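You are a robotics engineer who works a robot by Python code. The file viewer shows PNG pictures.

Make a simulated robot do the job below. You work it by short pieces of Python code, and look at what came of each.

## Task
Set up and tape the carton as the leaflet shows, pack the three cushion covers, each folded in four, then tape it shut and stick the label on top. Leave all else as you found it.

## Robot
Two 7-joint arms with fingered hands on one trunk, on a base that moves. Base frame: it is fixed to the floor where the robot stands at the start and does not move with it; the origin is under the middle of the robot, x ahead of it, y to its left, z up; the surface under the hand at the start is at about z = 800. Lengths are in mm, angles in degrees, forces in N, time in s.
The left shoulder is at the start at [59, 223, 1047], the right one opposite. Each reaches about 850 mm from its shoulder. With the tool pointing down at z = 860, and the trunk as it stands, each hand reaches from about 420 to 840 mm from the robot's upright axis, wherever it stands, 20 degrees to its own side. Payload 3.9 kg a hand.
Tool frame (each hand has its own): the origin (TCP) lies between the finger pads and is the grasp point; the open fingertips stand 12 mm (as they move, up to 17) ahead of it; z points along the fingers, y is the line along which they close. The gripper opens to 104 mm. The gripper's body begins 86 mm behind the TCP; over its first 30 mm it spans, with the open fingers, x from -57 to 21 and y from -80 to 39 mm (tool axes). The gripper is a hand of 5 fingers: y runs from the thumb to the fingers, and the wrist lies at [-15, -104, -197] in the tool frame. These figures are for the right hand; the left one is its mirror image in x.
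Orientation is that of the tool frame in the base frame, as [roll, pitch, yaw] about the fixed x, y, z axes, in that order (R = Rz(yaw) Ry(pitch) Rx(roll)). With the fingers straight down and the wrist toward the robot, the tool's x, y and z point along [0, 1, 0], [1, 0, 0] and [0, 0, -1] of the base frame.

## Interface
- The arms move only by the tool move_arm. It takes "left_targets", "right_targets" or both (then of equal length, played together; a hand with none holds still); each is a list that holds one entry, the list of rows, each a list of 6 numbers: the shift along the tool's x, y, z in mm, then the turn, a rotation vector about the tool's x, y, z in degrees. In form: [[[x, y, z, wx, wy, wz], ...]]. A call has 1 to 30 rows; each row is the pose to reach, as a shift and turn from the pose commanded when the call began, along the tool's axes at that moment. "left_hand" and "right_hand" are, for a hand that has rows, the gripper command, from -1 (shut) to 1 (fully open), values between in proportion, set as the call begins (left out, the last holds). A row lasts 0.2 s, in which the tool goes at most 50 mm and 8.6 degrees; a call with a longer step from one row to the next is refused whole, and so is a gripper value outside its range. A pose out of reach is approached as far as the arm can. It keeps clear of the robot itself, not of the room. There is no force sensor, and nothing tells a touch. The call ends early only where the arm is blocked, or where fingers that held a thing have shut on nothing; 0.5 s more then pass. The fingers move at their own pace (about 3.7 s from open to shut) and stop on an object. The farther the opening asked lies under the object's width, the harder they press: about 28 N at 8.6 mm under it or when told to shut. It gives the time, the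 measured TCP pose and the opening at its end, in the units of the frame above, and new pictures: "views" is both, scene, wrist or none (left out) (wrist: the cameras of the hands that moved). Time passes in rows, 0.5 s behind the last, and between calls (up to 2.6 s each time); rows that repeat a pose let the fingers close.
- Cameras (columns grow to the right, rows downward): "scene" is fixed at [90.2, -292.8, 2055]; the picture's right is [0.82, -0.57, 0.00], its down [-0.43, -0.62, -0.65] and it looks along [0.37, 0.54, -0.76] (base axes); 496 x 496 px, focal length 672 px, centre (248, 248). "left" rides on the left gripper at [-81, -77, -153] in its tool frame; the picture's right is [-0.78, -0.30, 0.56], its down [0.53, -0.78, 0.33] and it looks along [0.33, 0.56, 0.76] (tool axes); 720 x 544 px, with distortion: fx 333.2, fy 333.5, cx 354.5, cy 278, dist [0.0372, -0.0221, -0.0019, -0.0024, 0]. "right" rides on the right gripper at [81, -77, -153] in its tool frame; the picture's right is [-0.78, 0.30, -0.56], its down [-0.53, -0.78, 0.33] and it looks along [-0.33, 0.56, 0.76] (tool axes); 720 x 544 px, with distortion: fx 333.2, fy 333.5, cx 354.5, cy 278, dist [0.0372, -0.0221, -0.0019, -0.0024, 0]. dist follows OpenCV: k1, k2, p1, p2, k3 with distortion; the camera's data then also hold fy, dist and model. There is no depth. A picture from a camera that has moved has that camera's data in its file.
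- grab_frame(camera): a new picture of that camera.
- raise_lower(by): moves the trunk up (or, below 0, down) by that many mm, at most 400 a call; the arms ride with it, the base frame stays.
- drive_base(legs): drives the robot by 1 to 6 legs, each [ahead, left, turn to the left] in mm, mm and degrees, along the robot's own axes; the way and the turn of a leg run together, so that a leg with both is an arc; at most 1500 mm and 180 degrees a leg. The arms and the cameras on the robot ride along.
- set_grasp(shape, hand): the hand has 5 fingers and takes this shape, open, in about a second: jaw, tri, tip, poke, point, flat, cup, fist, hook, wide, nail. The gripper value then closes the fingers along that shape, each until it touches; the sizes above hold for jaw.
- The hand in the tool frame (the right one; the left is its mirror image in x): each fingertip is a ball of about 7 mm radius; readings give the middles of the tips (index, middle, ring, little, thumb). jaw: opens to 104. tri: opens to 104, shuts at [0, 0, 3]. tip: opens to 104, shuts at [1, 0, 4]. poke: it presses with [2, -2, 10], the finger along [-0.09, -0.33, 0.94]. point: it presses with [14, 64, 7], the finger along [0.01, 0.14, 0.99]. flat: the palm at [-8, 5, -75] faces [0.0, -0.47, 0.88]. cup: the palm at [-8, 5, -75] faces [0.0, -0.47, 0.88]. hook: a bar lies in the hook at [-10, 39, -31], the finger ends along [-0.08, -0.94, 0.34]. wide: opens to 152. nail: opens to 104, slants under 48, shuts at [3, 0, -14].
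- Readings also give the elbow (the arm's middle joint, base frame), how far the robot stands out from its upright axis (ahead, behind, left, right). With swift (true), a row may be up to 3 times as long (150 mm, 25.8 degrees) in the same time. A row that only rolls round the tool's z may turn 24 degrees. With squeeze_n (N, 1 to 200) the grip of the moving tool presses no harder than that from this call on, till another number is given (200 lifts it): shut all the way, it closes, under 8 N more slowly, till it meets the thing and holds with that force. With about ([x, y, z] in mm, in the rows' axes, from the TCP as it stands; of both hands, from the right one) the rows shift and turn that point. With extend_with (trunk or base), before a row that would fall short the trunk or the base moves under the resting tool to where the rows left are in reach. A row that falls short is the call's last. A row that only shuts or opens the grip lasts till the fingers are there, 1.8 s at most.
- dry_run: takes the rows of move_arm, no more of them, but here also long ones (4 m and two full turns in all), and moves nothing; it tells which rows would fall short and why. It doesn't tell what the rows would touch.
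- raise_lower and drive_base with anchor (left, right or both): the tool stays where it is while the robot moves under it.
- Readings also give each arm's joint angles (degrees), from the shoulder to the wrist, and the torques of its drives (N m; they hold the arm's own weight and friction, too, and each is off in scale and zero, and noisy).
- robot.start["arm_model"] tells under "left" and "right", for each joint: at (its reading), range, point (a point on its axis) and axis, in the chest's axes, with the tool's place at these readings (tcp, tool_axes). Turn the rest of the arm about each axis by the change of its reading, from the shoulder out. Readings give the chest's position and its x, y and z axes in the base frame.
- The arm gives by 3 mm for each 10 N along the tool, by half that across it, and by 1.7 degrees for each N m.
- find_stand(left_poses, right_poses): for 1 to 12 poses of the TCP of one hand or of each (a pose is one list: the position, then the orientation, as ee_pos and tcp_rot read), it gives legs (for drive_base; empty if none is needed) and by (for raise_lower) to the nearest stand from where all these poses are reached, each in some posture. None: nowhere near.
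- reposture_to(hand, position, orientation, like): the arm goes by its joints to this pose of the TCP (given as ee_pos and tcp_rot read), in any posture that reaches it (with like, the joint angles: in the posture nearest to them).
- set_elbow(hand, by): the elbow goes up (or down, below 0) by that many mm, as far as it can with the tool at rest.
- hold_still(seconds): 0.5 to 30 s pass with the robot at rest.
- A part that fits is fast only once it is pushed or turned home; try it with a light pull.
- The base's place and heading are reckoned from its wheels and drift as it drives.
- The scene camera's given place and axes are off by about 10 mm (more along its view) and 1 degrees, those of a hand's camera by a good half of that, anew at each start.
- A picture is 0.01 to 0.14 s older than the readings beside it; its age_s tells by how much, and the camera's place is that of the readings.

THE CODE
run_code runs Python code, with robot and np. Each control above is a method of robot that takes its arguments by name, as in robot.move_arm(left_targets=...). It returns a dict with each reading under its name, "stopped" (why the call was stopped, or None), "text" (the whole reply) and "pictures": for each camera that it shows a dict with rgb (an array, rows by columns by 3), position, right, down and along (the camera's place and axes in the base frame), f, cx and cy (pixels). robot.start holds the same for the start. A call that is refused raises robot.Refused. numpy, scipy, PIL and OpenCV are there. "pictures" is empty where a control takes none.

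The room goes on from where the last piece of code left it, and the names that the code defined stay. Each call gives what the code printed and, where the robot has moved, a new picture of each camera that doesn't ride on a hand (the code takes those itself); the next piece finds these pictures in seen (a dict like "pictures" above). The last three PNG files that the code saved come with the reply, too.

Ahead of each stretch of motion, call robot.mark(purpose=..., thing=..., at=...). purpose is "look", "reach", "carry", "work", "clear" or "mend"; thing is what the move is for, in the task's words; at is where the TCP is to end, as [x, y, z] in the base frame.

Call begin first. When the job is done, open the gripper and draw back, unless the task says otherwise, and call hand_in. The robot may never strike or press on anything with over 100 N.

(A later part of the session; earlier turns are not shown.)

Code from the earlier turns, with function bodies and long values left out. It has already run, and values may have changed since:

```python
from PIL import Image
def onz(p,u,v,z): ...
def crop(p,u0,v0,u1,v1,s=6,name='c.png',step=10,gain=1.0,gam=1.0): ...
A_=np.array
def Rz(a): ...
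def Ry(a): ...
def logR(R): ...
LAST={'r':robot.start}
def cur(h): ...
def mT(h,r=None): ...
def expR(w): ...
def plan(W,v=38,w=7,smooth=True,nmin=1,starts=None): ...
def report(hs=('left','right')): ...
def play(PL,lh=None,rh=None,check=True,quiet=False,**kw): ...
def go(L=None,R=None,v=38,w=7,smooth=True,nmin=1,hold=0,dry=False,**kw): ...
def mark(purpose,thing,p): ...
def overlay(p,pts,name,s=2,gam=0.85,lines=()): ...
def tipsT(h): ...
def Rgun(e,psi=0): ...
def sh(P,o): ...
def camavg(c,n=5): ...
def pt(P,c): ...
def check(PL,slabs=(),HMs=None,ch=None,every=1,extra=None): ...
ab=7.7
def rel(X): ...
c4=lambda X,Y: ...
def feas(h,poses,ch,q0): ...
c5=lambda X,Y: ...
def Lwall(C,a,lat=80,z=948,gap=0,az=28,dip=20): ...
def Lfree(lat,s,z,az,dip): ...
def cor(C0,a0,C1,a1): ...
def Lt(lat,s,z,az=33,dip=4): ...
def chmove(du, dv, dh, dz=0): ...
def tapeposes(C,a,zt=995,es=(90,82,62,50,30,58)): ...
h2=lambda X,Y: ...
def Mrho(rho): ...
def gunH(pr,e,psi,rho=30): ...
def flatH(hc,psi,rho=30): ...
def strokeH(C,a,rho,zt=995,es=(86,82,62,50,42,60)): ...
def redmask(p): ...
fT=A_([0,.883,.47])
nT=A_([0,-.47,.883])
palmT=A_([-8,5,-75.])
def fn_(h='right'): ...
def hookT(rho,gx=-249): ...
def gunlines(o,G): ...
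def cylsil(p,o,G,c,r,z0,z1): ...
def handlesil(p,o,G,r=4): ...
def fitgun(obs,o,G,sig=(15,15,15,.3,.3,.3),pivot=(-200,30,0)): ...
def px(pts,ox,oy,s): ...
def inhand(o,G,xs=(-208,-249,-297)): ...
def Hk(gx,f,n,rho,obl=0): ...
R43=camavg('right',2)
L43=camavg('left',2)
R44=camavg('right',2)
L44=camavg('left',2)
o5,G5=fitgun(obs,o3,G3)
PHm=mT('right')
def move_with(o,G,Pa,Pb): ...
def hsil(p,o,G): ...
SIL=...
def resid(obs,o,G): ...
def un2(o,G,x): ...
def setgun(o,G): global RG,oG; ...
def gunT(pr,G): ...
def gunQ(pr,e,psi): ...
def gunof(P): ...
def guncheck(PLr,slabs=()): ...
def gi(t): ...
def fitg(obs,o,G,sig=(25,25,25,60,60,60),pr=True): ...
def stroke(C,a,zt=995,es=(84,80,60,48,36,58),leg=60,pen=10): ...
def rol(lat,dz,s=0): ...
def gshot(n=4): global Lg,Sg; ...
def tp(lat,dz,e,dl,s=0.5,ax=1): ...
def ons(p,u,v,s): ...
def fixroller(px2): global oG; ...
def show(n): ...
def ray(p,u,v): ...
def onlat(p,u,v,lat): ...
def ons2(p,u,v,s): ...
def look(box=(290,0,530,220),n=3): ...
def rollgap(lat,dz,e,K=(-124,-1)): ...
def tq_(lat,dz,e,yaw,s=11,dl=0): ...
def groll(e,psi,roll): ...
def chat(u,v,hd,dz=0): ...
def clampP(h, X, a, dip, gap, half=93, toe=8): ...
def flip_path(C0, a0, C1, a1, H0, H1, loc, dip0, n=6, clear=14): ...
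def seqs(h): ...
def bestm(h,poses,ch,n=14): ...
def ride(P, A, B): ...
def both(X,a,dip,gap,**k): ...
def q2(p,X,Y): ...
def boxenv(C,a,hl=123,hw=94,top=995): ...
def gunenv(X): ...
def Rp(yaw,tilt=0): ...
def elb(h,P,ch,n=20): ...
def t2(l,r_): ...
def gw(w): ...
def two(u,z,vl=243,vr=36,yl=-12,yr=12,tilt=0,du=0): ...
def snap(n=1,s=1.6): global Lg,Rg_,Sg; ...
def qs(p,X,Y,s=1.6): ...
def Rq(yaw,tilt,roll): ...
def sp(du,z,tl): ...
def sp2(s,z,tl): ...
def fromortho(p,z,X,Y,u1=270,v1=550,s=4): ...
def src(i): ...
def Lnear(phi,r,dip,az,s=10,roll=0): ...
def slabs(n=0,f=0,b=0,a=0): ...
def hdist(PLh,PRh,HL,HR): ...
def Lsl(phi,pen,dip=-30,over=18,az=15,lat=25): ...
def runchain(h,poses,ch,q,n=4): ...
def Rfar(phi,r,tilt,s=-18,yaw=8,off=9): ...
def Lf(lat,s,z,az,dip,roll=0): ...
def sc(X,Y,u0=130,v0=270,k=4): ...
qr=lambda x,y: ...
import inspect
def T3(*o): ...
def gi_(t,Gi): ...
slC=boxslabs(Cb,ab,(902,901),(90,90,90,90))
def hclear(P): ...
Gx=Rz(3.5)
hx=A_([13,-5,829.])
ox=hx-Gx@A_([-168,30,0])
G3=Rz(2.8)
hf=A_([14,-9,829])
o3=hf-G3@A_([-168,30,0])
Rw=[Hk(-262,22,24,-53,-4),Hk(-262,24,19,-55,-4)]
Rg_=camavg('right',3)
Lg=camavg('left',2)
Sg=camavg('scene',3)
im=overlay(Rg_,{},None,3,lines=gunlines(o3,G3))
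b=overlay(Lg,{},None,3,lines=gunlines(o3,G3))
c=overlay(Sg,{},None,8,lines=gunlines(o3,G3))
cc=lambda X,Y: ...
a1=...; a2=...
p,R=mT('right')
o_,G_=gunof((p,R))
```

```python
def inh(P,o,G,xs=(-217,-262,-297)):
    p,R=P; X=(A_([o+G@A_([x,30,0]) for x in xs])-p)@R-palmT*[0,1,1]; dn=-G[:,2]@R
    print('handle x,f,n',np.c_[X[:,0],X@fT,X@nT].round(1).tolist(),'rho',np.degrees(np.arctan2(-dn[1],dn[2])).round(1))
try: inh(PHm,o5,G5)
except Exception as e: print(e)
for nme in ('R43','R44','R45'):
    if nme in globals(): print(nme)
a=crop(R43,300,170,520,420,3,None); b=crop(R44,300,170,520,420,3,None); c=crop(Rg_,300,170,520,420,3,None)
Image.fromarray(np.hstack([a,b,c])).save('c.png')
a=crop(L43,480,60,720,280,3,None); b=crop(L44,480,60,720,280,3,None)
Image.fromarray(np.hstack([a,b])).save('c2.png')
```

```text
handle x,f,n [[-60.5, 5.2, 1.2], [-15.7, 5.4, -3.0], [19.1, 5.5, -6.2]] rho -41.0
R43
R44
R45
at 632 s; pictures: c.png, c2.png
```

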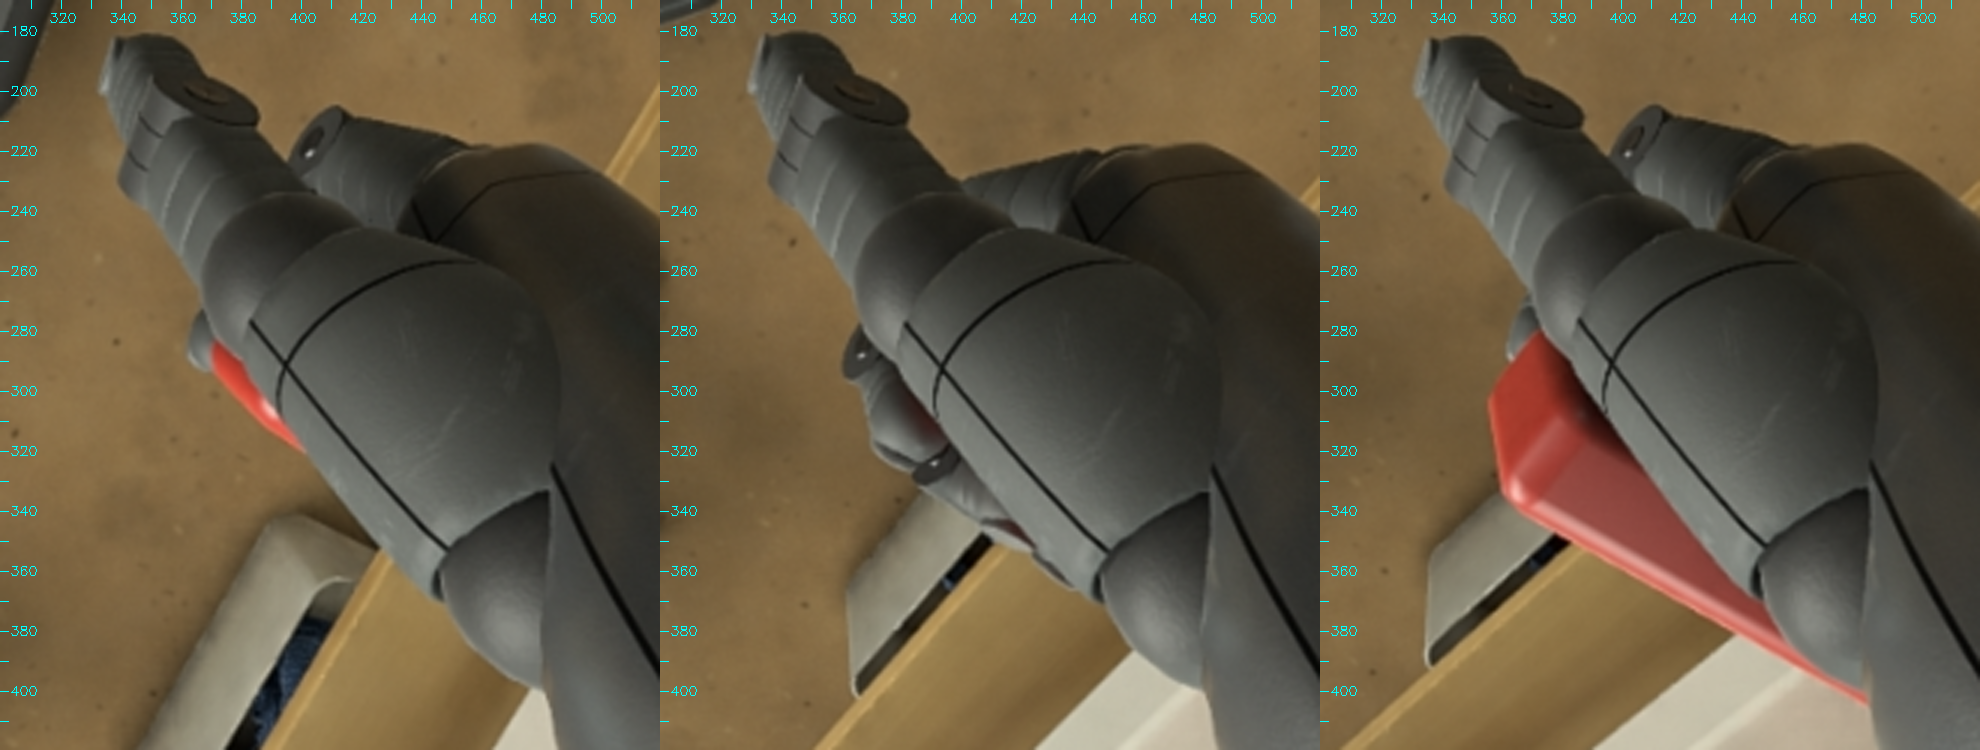

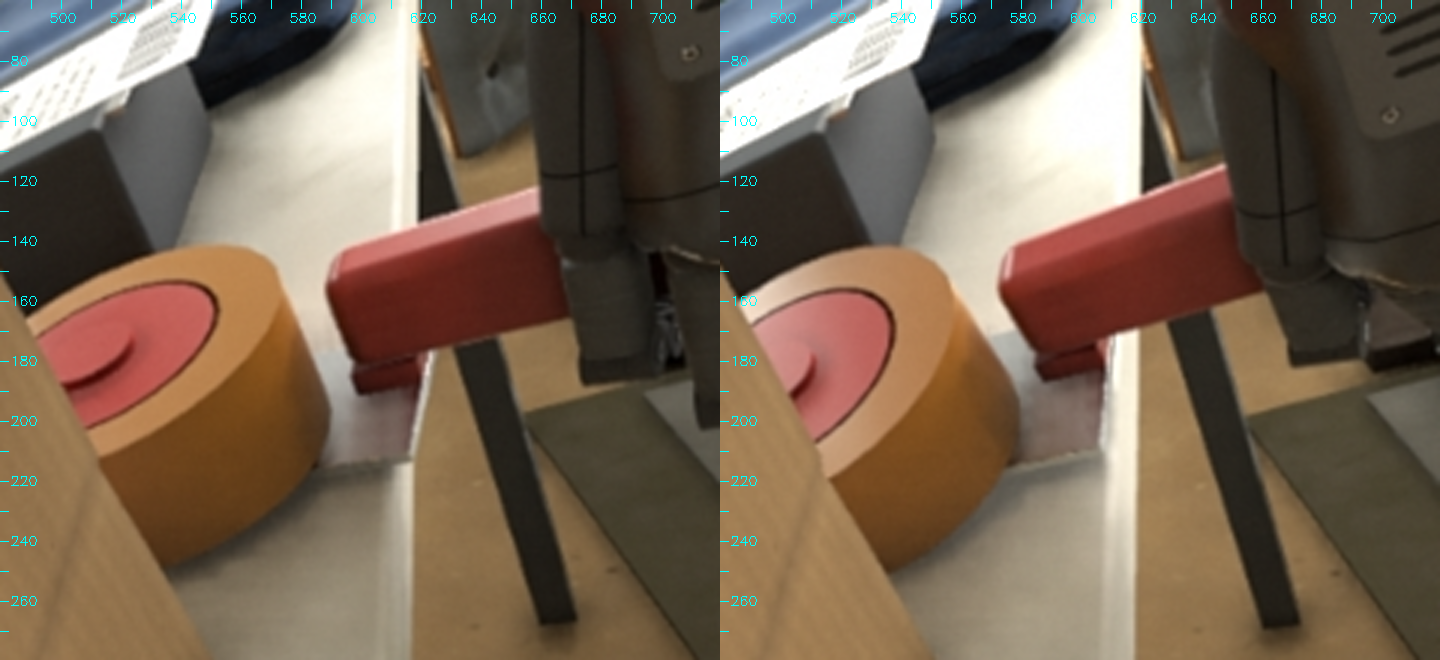

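```python
G3=Rz(7.3); hf=A_([18.5,-16.5,829]); o3=hf-G3@A_([-168,30,0]); inhand(o3,G3,(-217,-262,-297))
Rw=[sh(cur('right'),[0,1,-14]),Hk(-263,6,26,-48,-3),Hk(-263,6,17,-45,-3),Hk(-263,8,9,-44,-3)]
tn=A_(LAST['r']['right_fingertips'])
for P in Rw: print((P[0]+tn@P[1].T).round()[[0,3]].tolist(),P[0].round())
PL=plan({'right':Rw},v=9,w=5); check(PL)
mark('mend','tape gun, hook fully under the handle',Rw[-1][0])
play(PL); fn_()
Rg_=camavg('right',3); Lg=camavg('left',2); Sg=camavg('scene',3)
im=overlay(Rg_,{},None,3,lines=gunlines(o3,G3)); Image.fromarray(im[600:1300,950:1600]).save('t2.png')
b=overlay(Lg,{},None,3,lines=gunlines(o3,G3)); Image.fromarray(b[:520,1150:2160]).save('o2.png')
c=overlay(Sg,{},None,8,lines=gunlines(o3,G3)); Image.fromarray(c[450*8:,260*8:400*8]).save('o3.png')
```

```text
handle x,f,n [[-58.7, 18.9, 30.0], [-13.9, 21.4, 33.5], [20.9, 23.3, 36.2]]
rho -55.0
[[-99.0, -30.0, 786.0], [-45.0, -22.0, 799.0]] [-88. -61. 803.]
[[-96.0, -32.0, 782.0], [-42.0, -23.0, 797.0]] [-82. -65. 795.]
[[-95.0, -38.0, 779.0], [-42.0, -30.0, 795.0]] [-82. -72. 791.]
[[-94.0, -46.0, 778.0], [-40.0, -37.0, 794.0]] [-80. -79. 789.]
right n 6 ikerr 0 marg 23 q [  70.   63. -103.  120.   63.  -76.  -27.] {'table': (33, 'fing', 5), 'disp': (93, 'fing', 5), 'gun': (-21, 'palm', 1)}
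R p [-80.5 -79.6 789.3] dp [ 0.  -0.3 -0.1] dr [ 0.1 -0.1  0.1] w 39.9 q [  72.   64. -105.  120.   64.  -74.  -27.] tq [ 8.4  1.9  5.5  1.4  0.1 -0.1 -0.1]
x,f,n [[8.0, 53.0, 39.0], [-11.0, 59.0, 42.0], [-29.0, 51.0, 41.0], [-47.0, 35.0, 32.0], [50.0, 53.0, 9.0]] w 39.9
at 634 s; pictures: scene, t2.png, o2.png, o3.png
```

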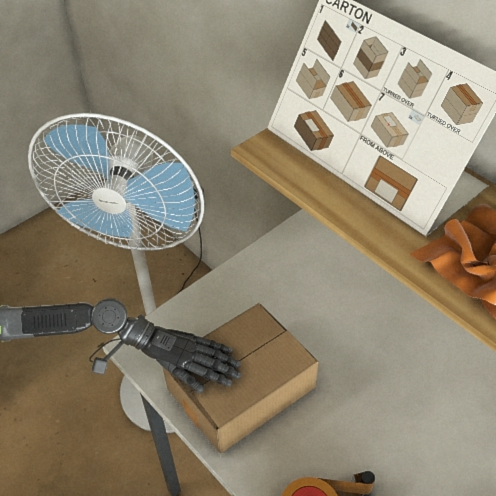

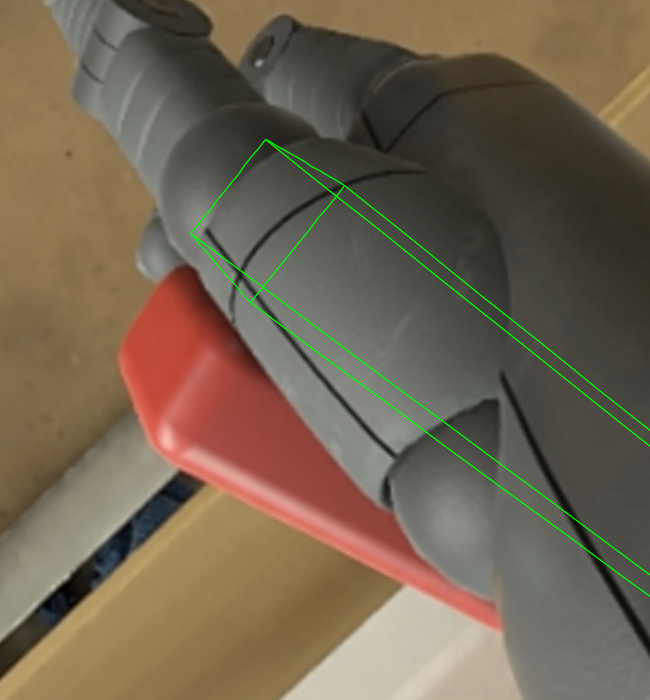

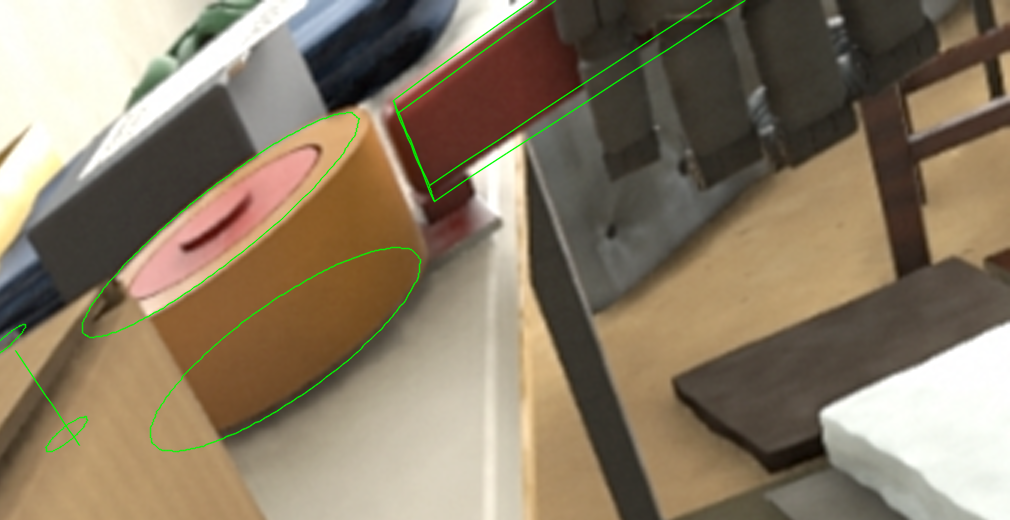

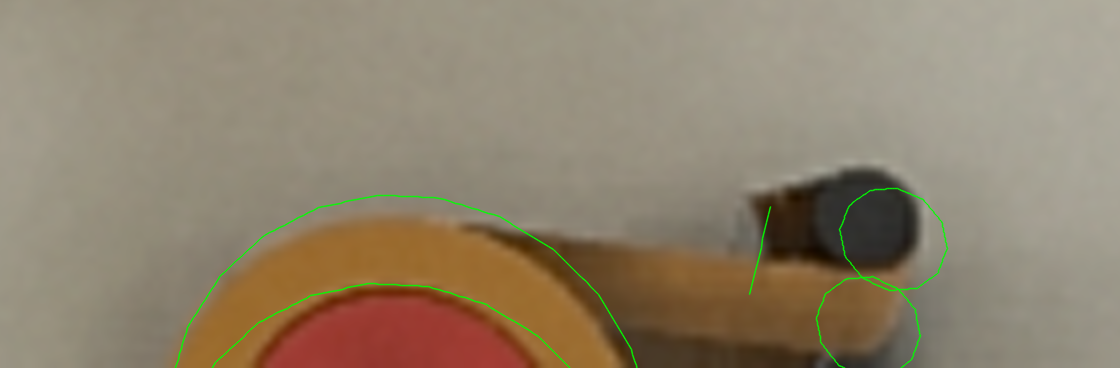

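```python
p,R=mT('right'); Mc=np.stack([Rg_['right'],Rg_['down'],Rg_['along']],1); Rc=R.T@Mc; pc=R.T@(Rg_['position']-p)
def toolof(pic):
    M=np.stack([pic['right'],pic['down'],pic['along']],1); R=M@Rc.T; return pic['position']-R@pc,R
def xfn(X,P): Y=(X-P[0])@P[1]-palmT*[0,1,1]; return A_([Y[0],Y@fT,Y@nT]).round(1)
X43=onz(R43,389,308,843); print('first grip corner',xfn(X43,toolof(R43)))
Xn=onz(Rg_,372,347,843); print('now corner',Xn.round(1),xfn(Xn,(p,R)))
cc=lambda X,Y:(Rg_,(X+950+.5)/3-.5,(Y+600+.5)/3-.5)
a1=onz(*cc(172,465),843); a2=onz(*cc(498,631),843); print(a1.round(1),a2.round(1),np.degrees(np.arctan2(a2[1]-a1[1],a2[0]-a1[0])).round(1))
print('roller',onz(Sg,260+863/8,450+217/8,855))
ub=(Rg_['position']); print(tipsT('right').round())
```

```text
first grip corner [17.5  5.9 24.3]
now corner [-101.6  -61.9  843. ] [ 20.9 -13.   32.6]
[-98.8 -63.7 843. ] [-44.  -50.7 843. ] 13.3
roller [187.69 -18.13 855.  ]
[[ -94.  -46.  778.]
 [ -75.  -45.  770.]
 [ -57.  -43.  777.]
 [ -39.  -38.  794.]
 [-139.  -24.  789.]]
at 634 s; pictures: none, as the robot has not moved
```

```python
G3=Rz(13.3); hf=A_([19.7,-25.5,829]); o3=hf-G3@A_([-168,30,0]); inhand(o3,G3,(-217,-262,-297))
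Rw=[Hk(-273.5,10,31,-45,-3),Hk(-274,12,21,-45,-3),Hk(-273.5,14,12,-45,-3)]
for P in Rw: inh(P,o3,G3); print((P[0]+tn@P[1].T).round()[[0,3]].tolist(),P[0].round())
PL=plan({'right':Rw},v=7,w=5); check(PL)
mark('mend','tape gun, hook fully under the handle',Rw[-1][0])
play(PL); fn_()
Rg_=camavg('right',3); Lg=camavg('left',2); Sg=camavg('scene',3)
im=overlay(Rg_,{},None,3,lines=gunlines(o3,G3)); Image.fromarray(im[600:1300,950:1600]).save('t2.png')
b=overlay(Lg,{},None,3,lines=gunlines(o3,G3)); Image.fromarray(b[:520,1150:2160]).save('o2.png')
c=overlay(Sg,{},None,8,lines=gunlines(o3,G3)); Image.fromarray(c[450*8:,260*8:400*8]).save('o3.png')
```

```text
handle x,f,n [[-56.2, 1.3, 22.3], [-11.4, 2.1, 26.7], [23.4, 2.7, 30.1]]
rho -43.9
handle x,f,n [[-66.4, 7.0, 31.0], [-21.5, 9.4, 31.0], [13.5, 11.2, 31.0]] rho -45.0
[[-104.0, -50.0, 787.0], [-51.0, -35.0, 802.0]] [-87. -82. 799.]
handle x,f,n [[-66.9, 9.0, 21.0], [-22.0, 11.4, 21.0], [13.0, 13.2, 21.0]] rho -45.0
[[-102.0, -60.0, 786.0], [-50.0, -45.0, 801.0]] [-85. -91. 798.]
handle x,f,n [[-66.4, 11.1, 12.0], [-21.5, 13.4, 12.0], [13.5, 15.2, 12.0]] rho -45.0
[[-99.0, -68.0, 785.0], [-47.0, -54.0, 801.0]] [ -82. -100.  797.]
right n 5 ikerr 0 marg 20 q [  70.   67. -102.  122.   62.  -76.  -34.] {'table': (38, 'fing', 0), 'disp': (90, 'fing', 4), 'gun': (0, 'palm', 0)}
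R p [ -82.3 -100.5  796.8] dp [-0.1 -0.2 -0.1] dr [-0.  -0.1 -0.1] w 39.9 q [  72.   67. -106.  122.   62.  -75.  -34.] tq [ 7.8  2.4  4.9  1.6  0.   0.  -0.1]
x,f,n [[8.0, 53.0, 39.0], [-11.0, 59.0, 42.0], [-29.0, 51.0, 41.0], [-47.0, 35.0, 32.0], [48.0, 54.0, 10.0]] w 39.9
at 635 s; pictures: scene, t2.png, o2.png, o3.png
```

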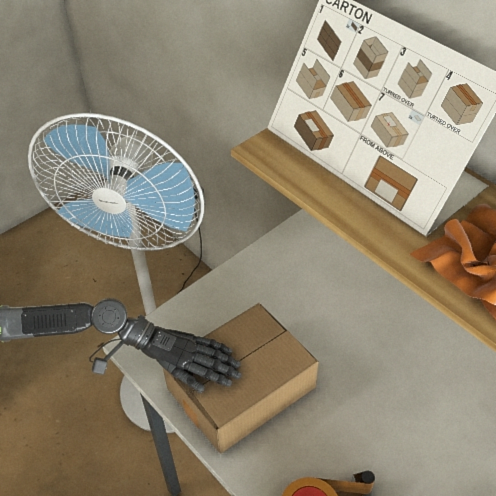

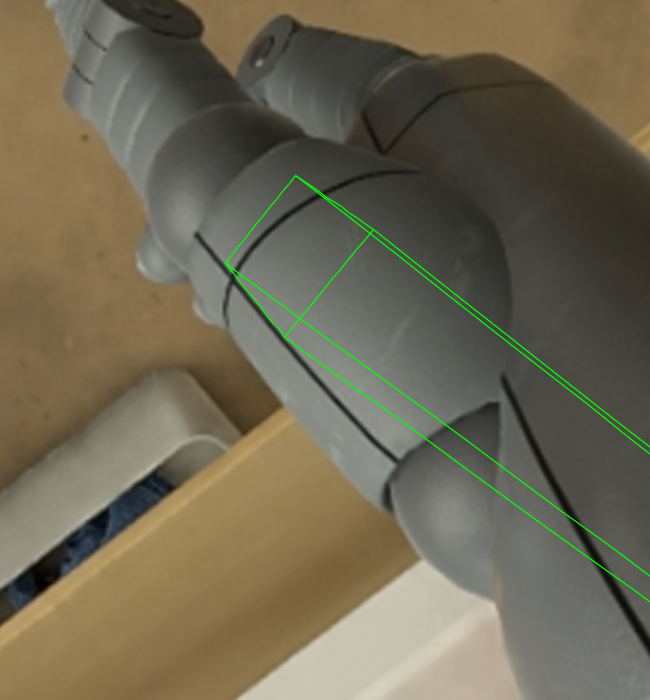

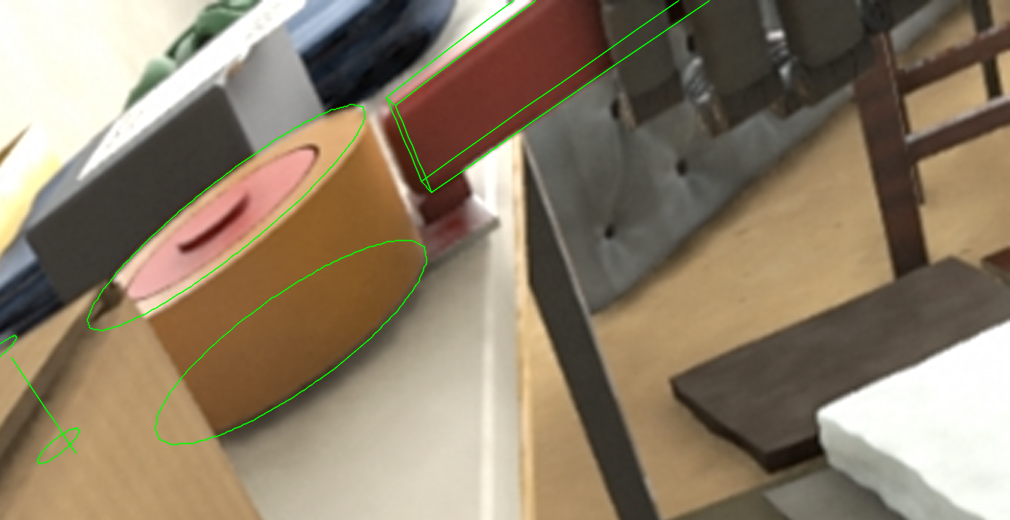

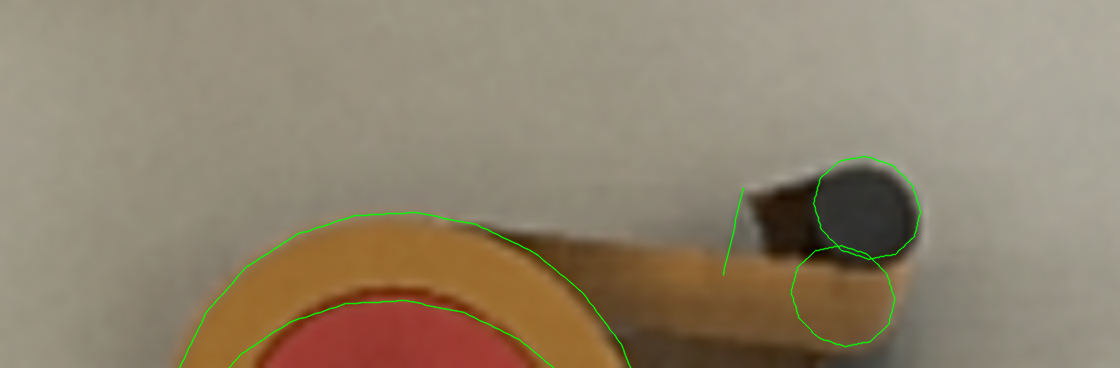

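```python
Pg=Hk(-271,13,8,-44,-3)
mark('reach','tape gun',Pg[0])
go(R=[Pg],v=5,hold=0)
go(R=Pg,rh=-1,squeeze_n=200); fn_()
Rg_=camavg('right',3); Lg=camavg('left',2); Sg=camavg('scene',3)
im=overlay(Rg_,{},None,3,lines=gunlines(o3,G3)); Image.fromarray(im[600:1300,950:1600]).save('t2.png')
b=overlay(Lg,{},None,3,lines=gunlines(o3,G3)); Image.fromarray(b[:520,1150:2160]).save('o2.png')
c=overlay(Sg,{},None,8,lines=gunlines(o3,G3)); Image.fromarray(c[450*8:,260*8:400*8]).save('o3.png')
```

```text
R p [ -79.2 -103.3  794.1] dp [-0.  -0.8  0.2] dr [-0.3 -0.2 -0.1] w 39.9 q [  72.   68. -105.  122.   62.  -74.  -36.] tq [ 7.8  2.5  5.4  1.9  0.1  0.1 -0. ]
R p [ -78.6 -103.3  793.8] dp [ 0.6 -0.7 -0.1] dr [-0.2 -0.1  0.4] w 14.7 q [  72.   68. -105.  121.   63.  -74.  -36.] tq [ 8.9  2.3  5.9  2.9  0.2 -0.1  0. ]
x,f,n [[8.0, 18.0, 31.0], [-10.0, 13.0, 29.0], [-27.0, 12.0, 29.0], [-44.0, 19.0, 30.0], [50.0, 53.0, 9.0]] w 14.7
at 637 s; pictures: scene, t2.png, o2.png, o3.png
```

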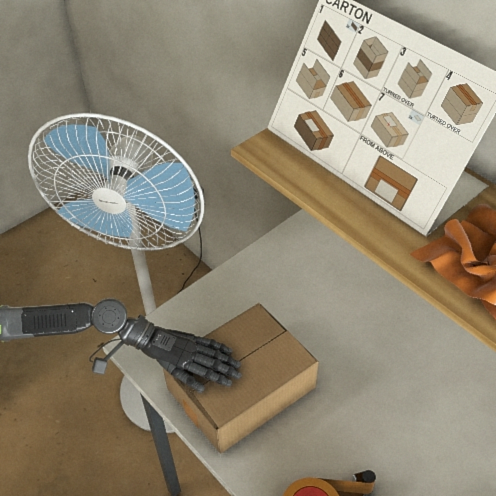

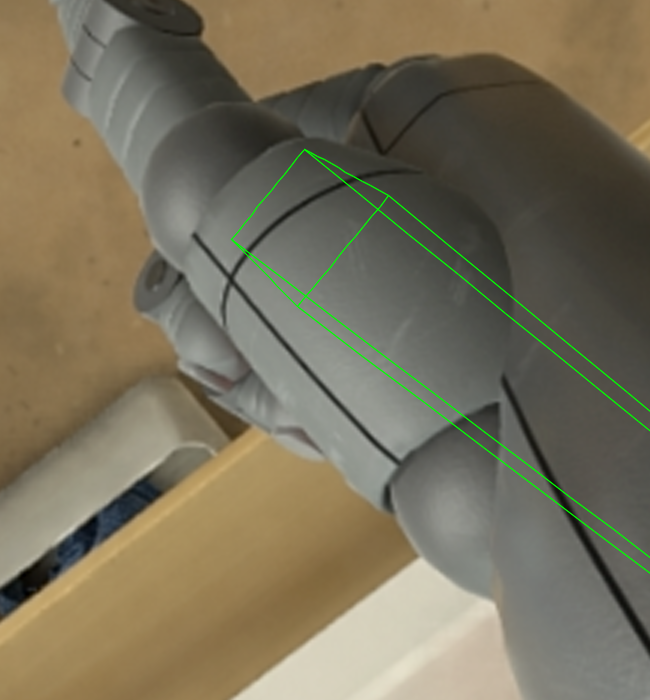

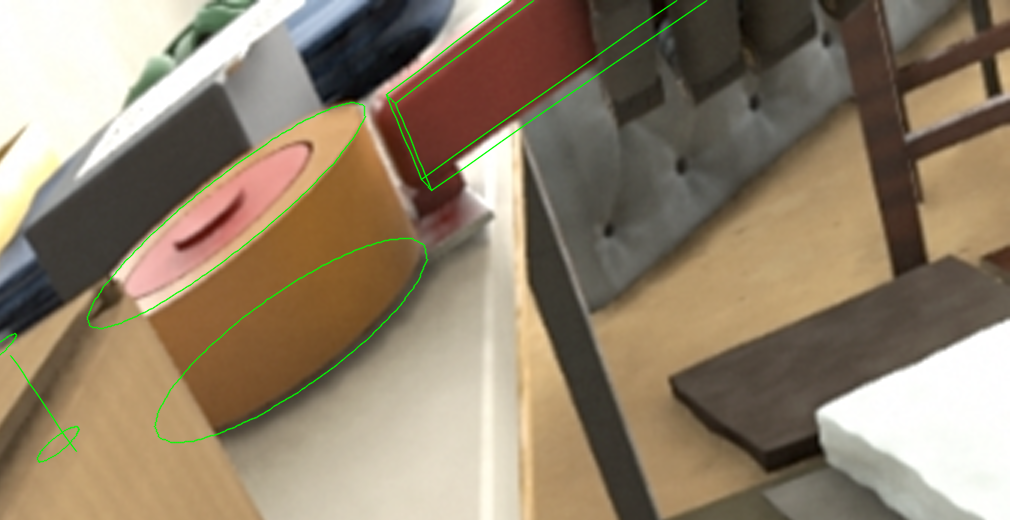

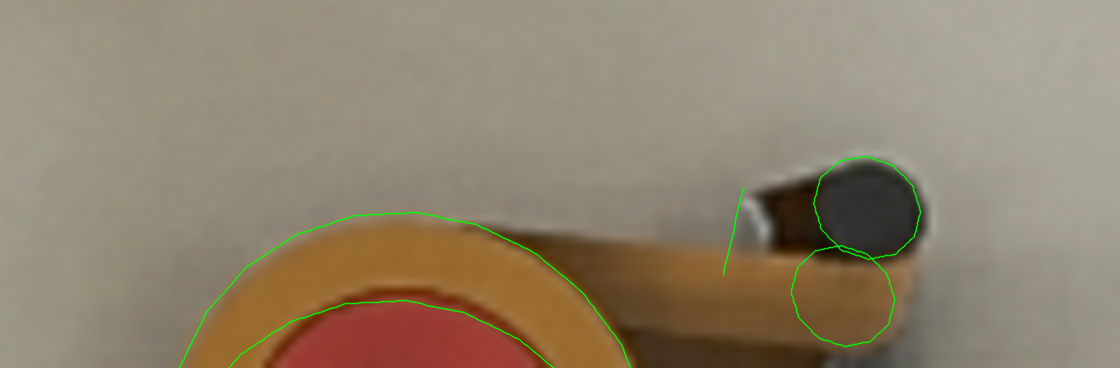

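```python
oG_old,RG_old=oG.copy(),RG.copy()
Gx=Rz(13)@Ry(1.0); ox=A_([190.5,-17,829.]); setgun(ox,Gx); print(oG.round(1),np.degrees(logR(RG@RG_old.T)).round(1))
oc,Gc=gunof(cur('right')); Gi=Rgun(68,ab)
def gi(t): return expR(logR(Gi@Gc.T)*t)@Gc
Rw=[gunT(oc+[5,0,45],gi(.03)),gunT([212,5,915],gi(.35)),gunT([262,95,915],Gi)]
PL=plan({'right':Rw},v=34,w=6); check(PL,slC); guncheck(PL['right'],slC)
for P in PL['right']:
    o,G=gunof(P); print(o.round(),(o+G@A_([-105,57,0])).round(),P[0].round(),pt(P,[-15,-104,-197]).round())
go(R=Rw,v=34,w=6,dry=True);
```

```text
[-280.1  -22.8  -46.1] [-7.4 -4.1  0.5]
right n 22 ikerr 0 marg 18 q [ 68.  40. -47.  66. 144. -70.  -6.] {'table': (44, 'fing', 0), 'disp': (86, 'fing', 0), 'gun': (24, 'palm', 0)}
gun {'table': (15, 0), 'shelf': (86, 21), 'disp': (52, 0), 'box': (75, 21)}
[192. -18. 844.] [ 77.  15. 848.] [ -79. -100.  810.] [ -67.  -36. 1024.]
[195. -18. 873.] [ 82.  18. 880.] [-78. -92. 843.] [ -60.  -35. 1058.]
[201. -16. 894.] [ 90.  25. 907.] [-77. -76. 872.] [ -47.  -31. 1088.]
[206. -12. 905.] [ 98.  34. 927.] [-75. -54. 894.] [ -32.  -26. 1111.]
[210.  -8. 910.] [106.  43. 941.] [-74. -33. 912.] [ -18.  -22. 1128.]
[212.  -4. 913.] [113.  51. 952.] [-72. -13. 928.] [  -6.  -19. 1141.]
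[213.   1. 913.] [120.  58. 962.] [-70.   7. 943.] [   6.  -18. 1151.]
[213.   4. 914.] [126.  63. 971.] [-68.  24. 959.] [  17.  -19. 1161.]
[212.   5. 916.] [131.  65. 981.] [-65.  38. 976.] [  27.  -24. 1170.]
[212.   7. 918.] [138.  67. 991.] [-59.  52. 995.] [  38.  -29. 1179.]
[213.  10. 919.] [146.  68. 999.] [ -51.   64. 1012.] [  50.  -34. 1186.]
[215.  14. 919.] [ 156.   71. 1006.] [ -40.   77. 1030.] [  63.  -39. 1191.]
[217.  19. 919.] [ 167.   73. 1013.] [ -27.   89. 1047.] [  76.  -43. 1194.]
[221.  26. 918.] [ 178.   75. 1018.] [ -12.  100. 1063.] [  90.  -48. 1196.]
[225.  33. 917.] [ 190.   78. 1022.] [   4.  110. 1079.] [ 104.  -52. 1196.]
[230.  40. 916.] [ 203.   80. 1025.] [  22.  119. 1094.] [ 118.  -56. 1195.]
[235.  49. 915.] [ 216.   83. 1028.] [  41.  127. 1109.] [ 132.  -60. 1193.]
[240.  58. 914.] [ 229.   85. 1030.] [  62.  133. 1123.] [ 145.  -63. 1189.]
[246.  68. 914.] [ 243.   88. 1031.] [  83.  139. 1136.] [ 157.  -66. 1185.]
[252.  79. 914.] [ 256.   90. 1032.] [ 105.  143. 1149.] [ 169.  -69. 1180.]
[259.  90. 914.] [ 269.   93. 1033.] [ 128.  146. 1161.] [ 180.  -71. 1175.]
[262.  95. 915.] [ 275.   94. 1034.] [ 139.  146. 1167.] [ 186.  -72. 1172.]
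22 rows: every row is in reach
right fingertips at the last pose, as now bent (base frame): [[476.0, 143.0, 1185.0], [483.0, 139.0, 1170.0], [490.0, 138.0, 1154.0], [498.0, 147.0, 1138.0], [487.0, 169.0, 1237.0]]
at 637 s; pictures: scene
```

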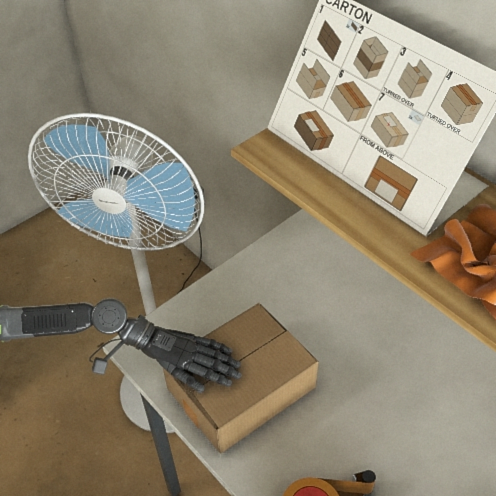

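```python
mark('carry','tape gun',Rw[-1][0])
play(PL); fn_(); report(['left'])
Lg=camavg('left',3); Sg=camavg('scene',5); Rg_=camavg('right',2)
o,G=gunof(mT('right'))
overlay(Lg,{},'o2.png',1.6,lines=gunlines(o,G)); c=overlay(Sg,{},None,4,lines=gunlines(o,G)); Image.fromarray(c[260*4:,220*4:480*4]).save('o3.png')
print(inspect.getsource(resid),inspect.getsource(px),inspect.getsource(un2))
```

```text
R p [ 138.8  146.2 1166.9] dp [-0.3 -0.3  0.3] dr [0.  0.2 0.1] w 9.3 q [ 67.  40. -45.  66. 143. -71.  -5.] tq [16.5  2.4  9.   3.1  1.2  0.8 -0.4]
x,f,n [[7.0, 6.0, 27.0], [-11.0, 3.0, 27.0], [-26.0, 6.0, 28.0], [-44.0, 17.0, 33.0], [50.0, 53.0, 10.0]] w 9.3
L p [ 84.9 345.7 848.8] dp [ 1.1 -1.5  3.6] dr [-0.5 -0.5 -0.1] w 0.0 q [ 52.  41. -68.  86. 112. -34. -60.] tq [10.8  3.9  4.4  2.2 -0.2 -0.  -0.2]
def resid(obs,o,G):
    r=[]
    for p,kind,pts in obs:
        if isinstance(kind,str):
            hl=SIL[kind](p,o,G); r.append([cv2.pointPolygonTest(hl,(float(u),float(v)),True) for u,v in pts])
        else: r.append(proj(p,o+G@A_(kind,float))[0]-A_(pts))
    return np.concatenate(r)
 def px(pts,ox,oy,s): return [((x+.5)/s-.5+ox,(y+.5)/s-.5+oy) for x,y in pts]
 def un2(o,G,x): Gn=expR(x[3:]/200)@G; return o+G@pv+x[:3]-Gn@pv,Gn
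at 643 s; pictures: scene, o2.png, o3.png
```

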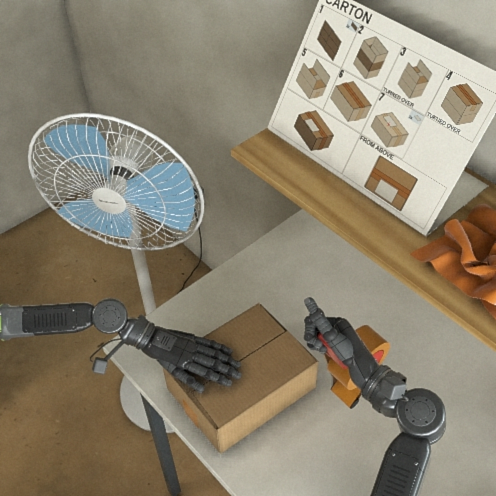

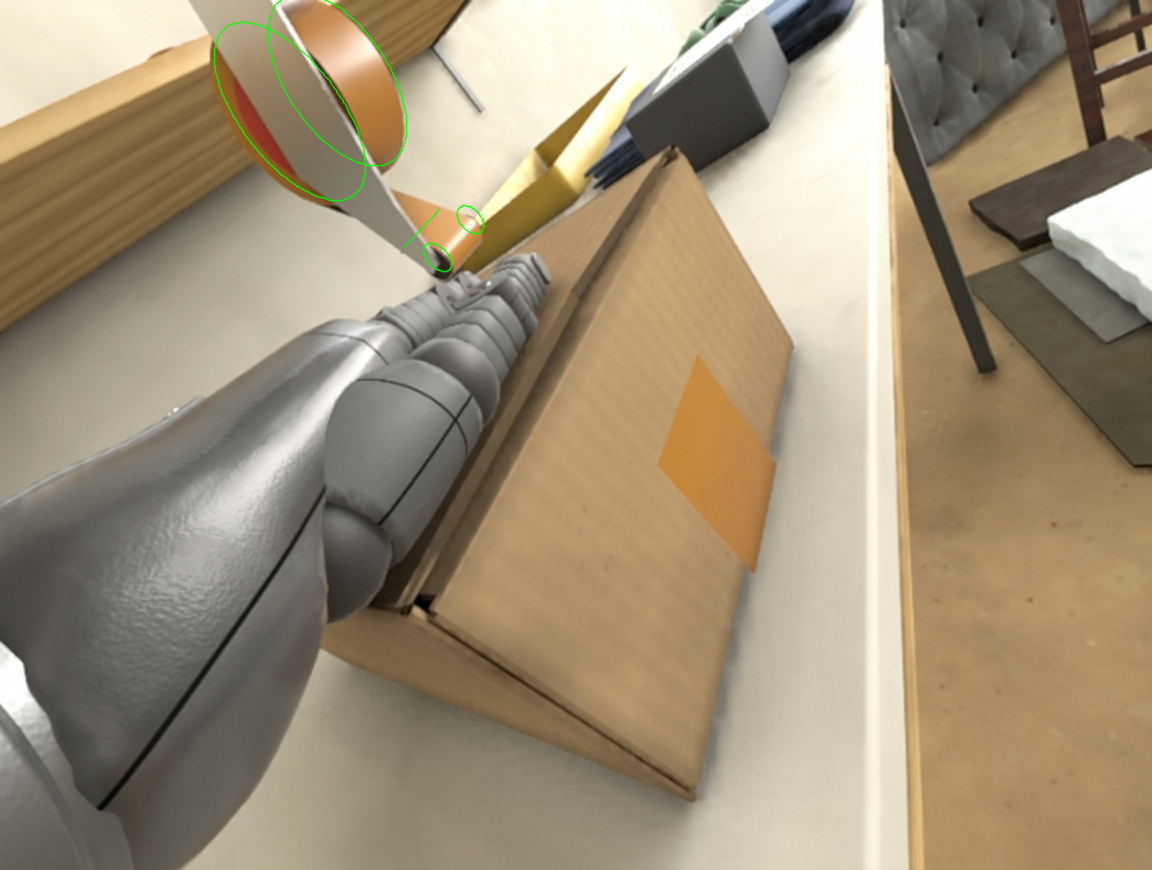

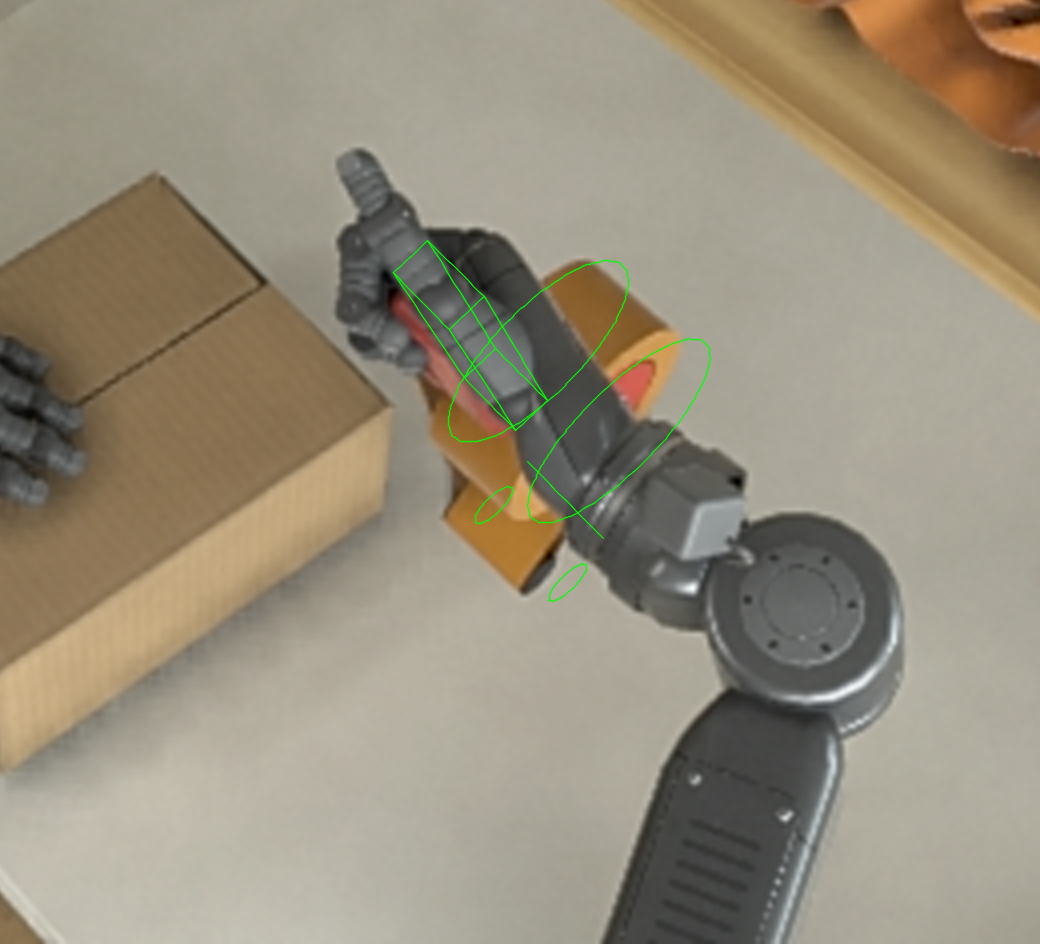

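```python
Lg=camavg('left',4); Sg=camavg('scene',8)
crop(Lg,110,0,320,190,5.5,'c.png',10,gam=0.8); crop(Sg,300,300,410,420,9,'c2.png',10,gam=0.75)
print(SIL.keys()); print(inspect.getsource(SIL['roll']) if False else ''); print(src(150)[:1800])
```

```text
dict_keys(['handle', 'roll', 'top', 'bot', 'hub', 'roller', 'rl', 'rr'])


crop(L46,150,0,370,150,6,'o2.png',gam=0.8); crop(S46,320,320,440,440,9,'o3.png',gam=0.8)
at 643 s; pictures: c.png, c2.png
```

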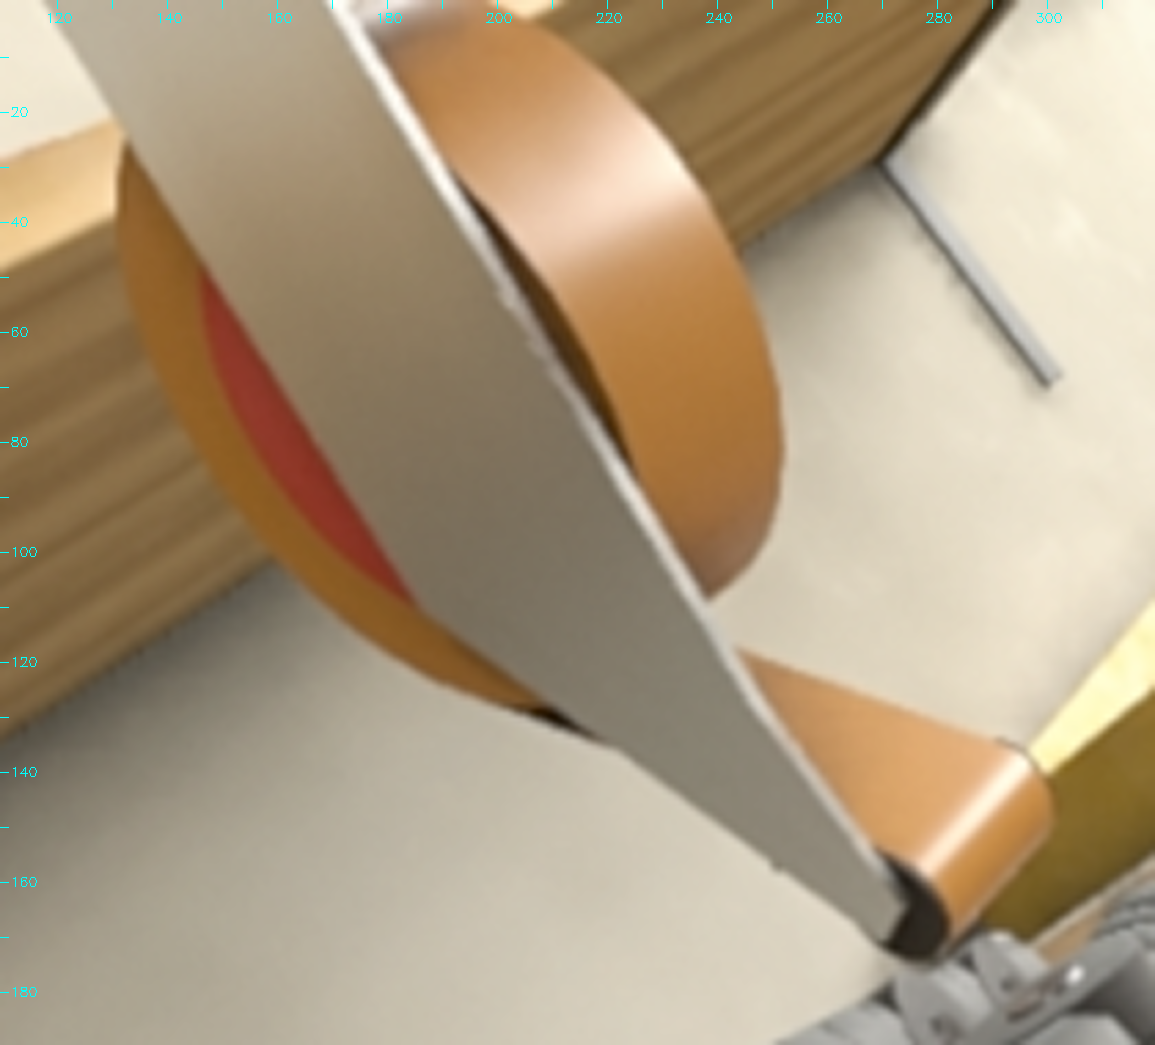

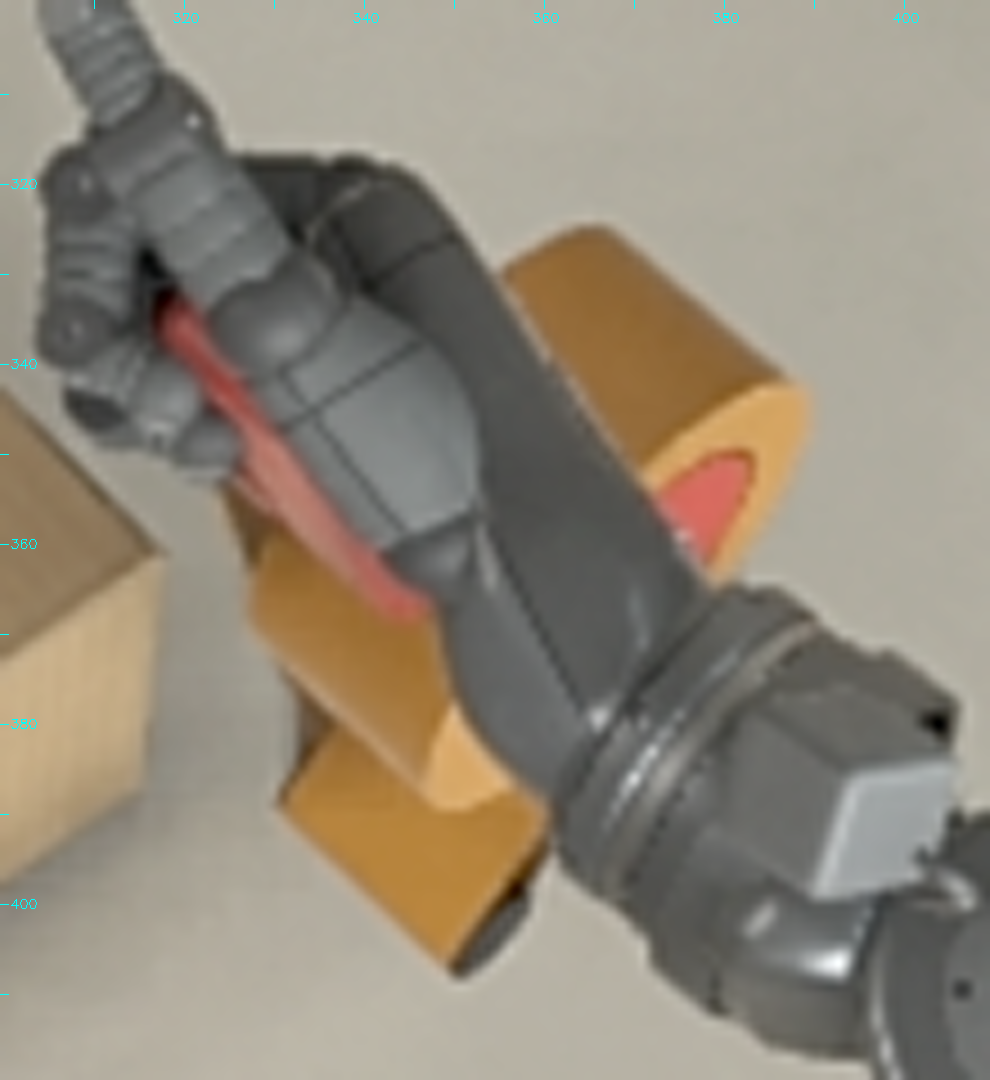

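```python
obs=[(Lg,'roll',px([(118,190),(130,310),(200,455),(300,595),(430,685),(600,58),(690,165),(755,305),(784,440),(765,540),(720,592)],110,0,5.5)),
 (Lg,'roller',px([(925,961),(895,952),(990,893),(1030,850),(1054,810),(1040,765),(1010,741)],110,0,5.5)),
 (Sg,'roll',px([(510,265),(550,242),(595,225),(680,290),(770,365),(812,405),(775,480),(725,570),(255,635),(330,705),(400,778),(250,585)],300,300,9)),
 (Sg,'top',px([(645,470),(700,415),(765,385),(425,780),(450,715),(480,805)],300,300,9)),(Sg,'hub',px([(660,490),(735,451),(755,470),(725,540)],300,300,9)),
 (Sg,'roller',px([(285,812),(370,893),(455,975),(500,950),(528,915)],300,300,9))]
o,G=gunof(mT('right')); print(o.round(1)); o7,G7=fitg(obs,o,G); inhand(o7,G7,(-217,-262,-297))
overlay(Lg,{},'o2.png',2,lines=gunlines(o7,G7)); c=overlay(Sg,{},None,6,lines=gunlines(o7,G7)); Image.fromarray(c[280*6:440*6,280*6:440*6]).save('o3.png')
p,R=mT('right'); print((R.T@(o7-p)).round(1),oG_old.round(1),np.degrees(logR((R.T@G7)@RG_old.T)).round(1))
```

```text
[260.7  94.9 914.7]
res [-0.3 -1.1 -0.4 -1.9 -1.2 -1.2 -0.3  0.9  0.6  0.7  0.6 -0.6  0.3  0.1 -0.   0.2  0.1  0.2  0.8  1.   0.7  0.8  0.8 -0.6  0.5 -0.3 -0.1 -0.2 -1.  -0.1  0.4
 -0.3  0.5 -0.6 -0.  -0.8  0.4  0.9 -0.6 -0.8 -0.  -0.2 -0.5 -0.6 -0.5]
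roller [254.7 108.  912.8] e 68.7 psi 0.3 lean -2.6
handle x,f,n [[-63.9, 3.2, 10.3], [-19.0, 1.9, 7.9], [15.9, 0.8, 6.1]]
rho -40.2
[-279.4  -19.3  -32. ] [-278.6  -36.3  -35.8] [-3.4 -0.2 -2. ]
at 643 s; pictures: o2.png, o3.png
```

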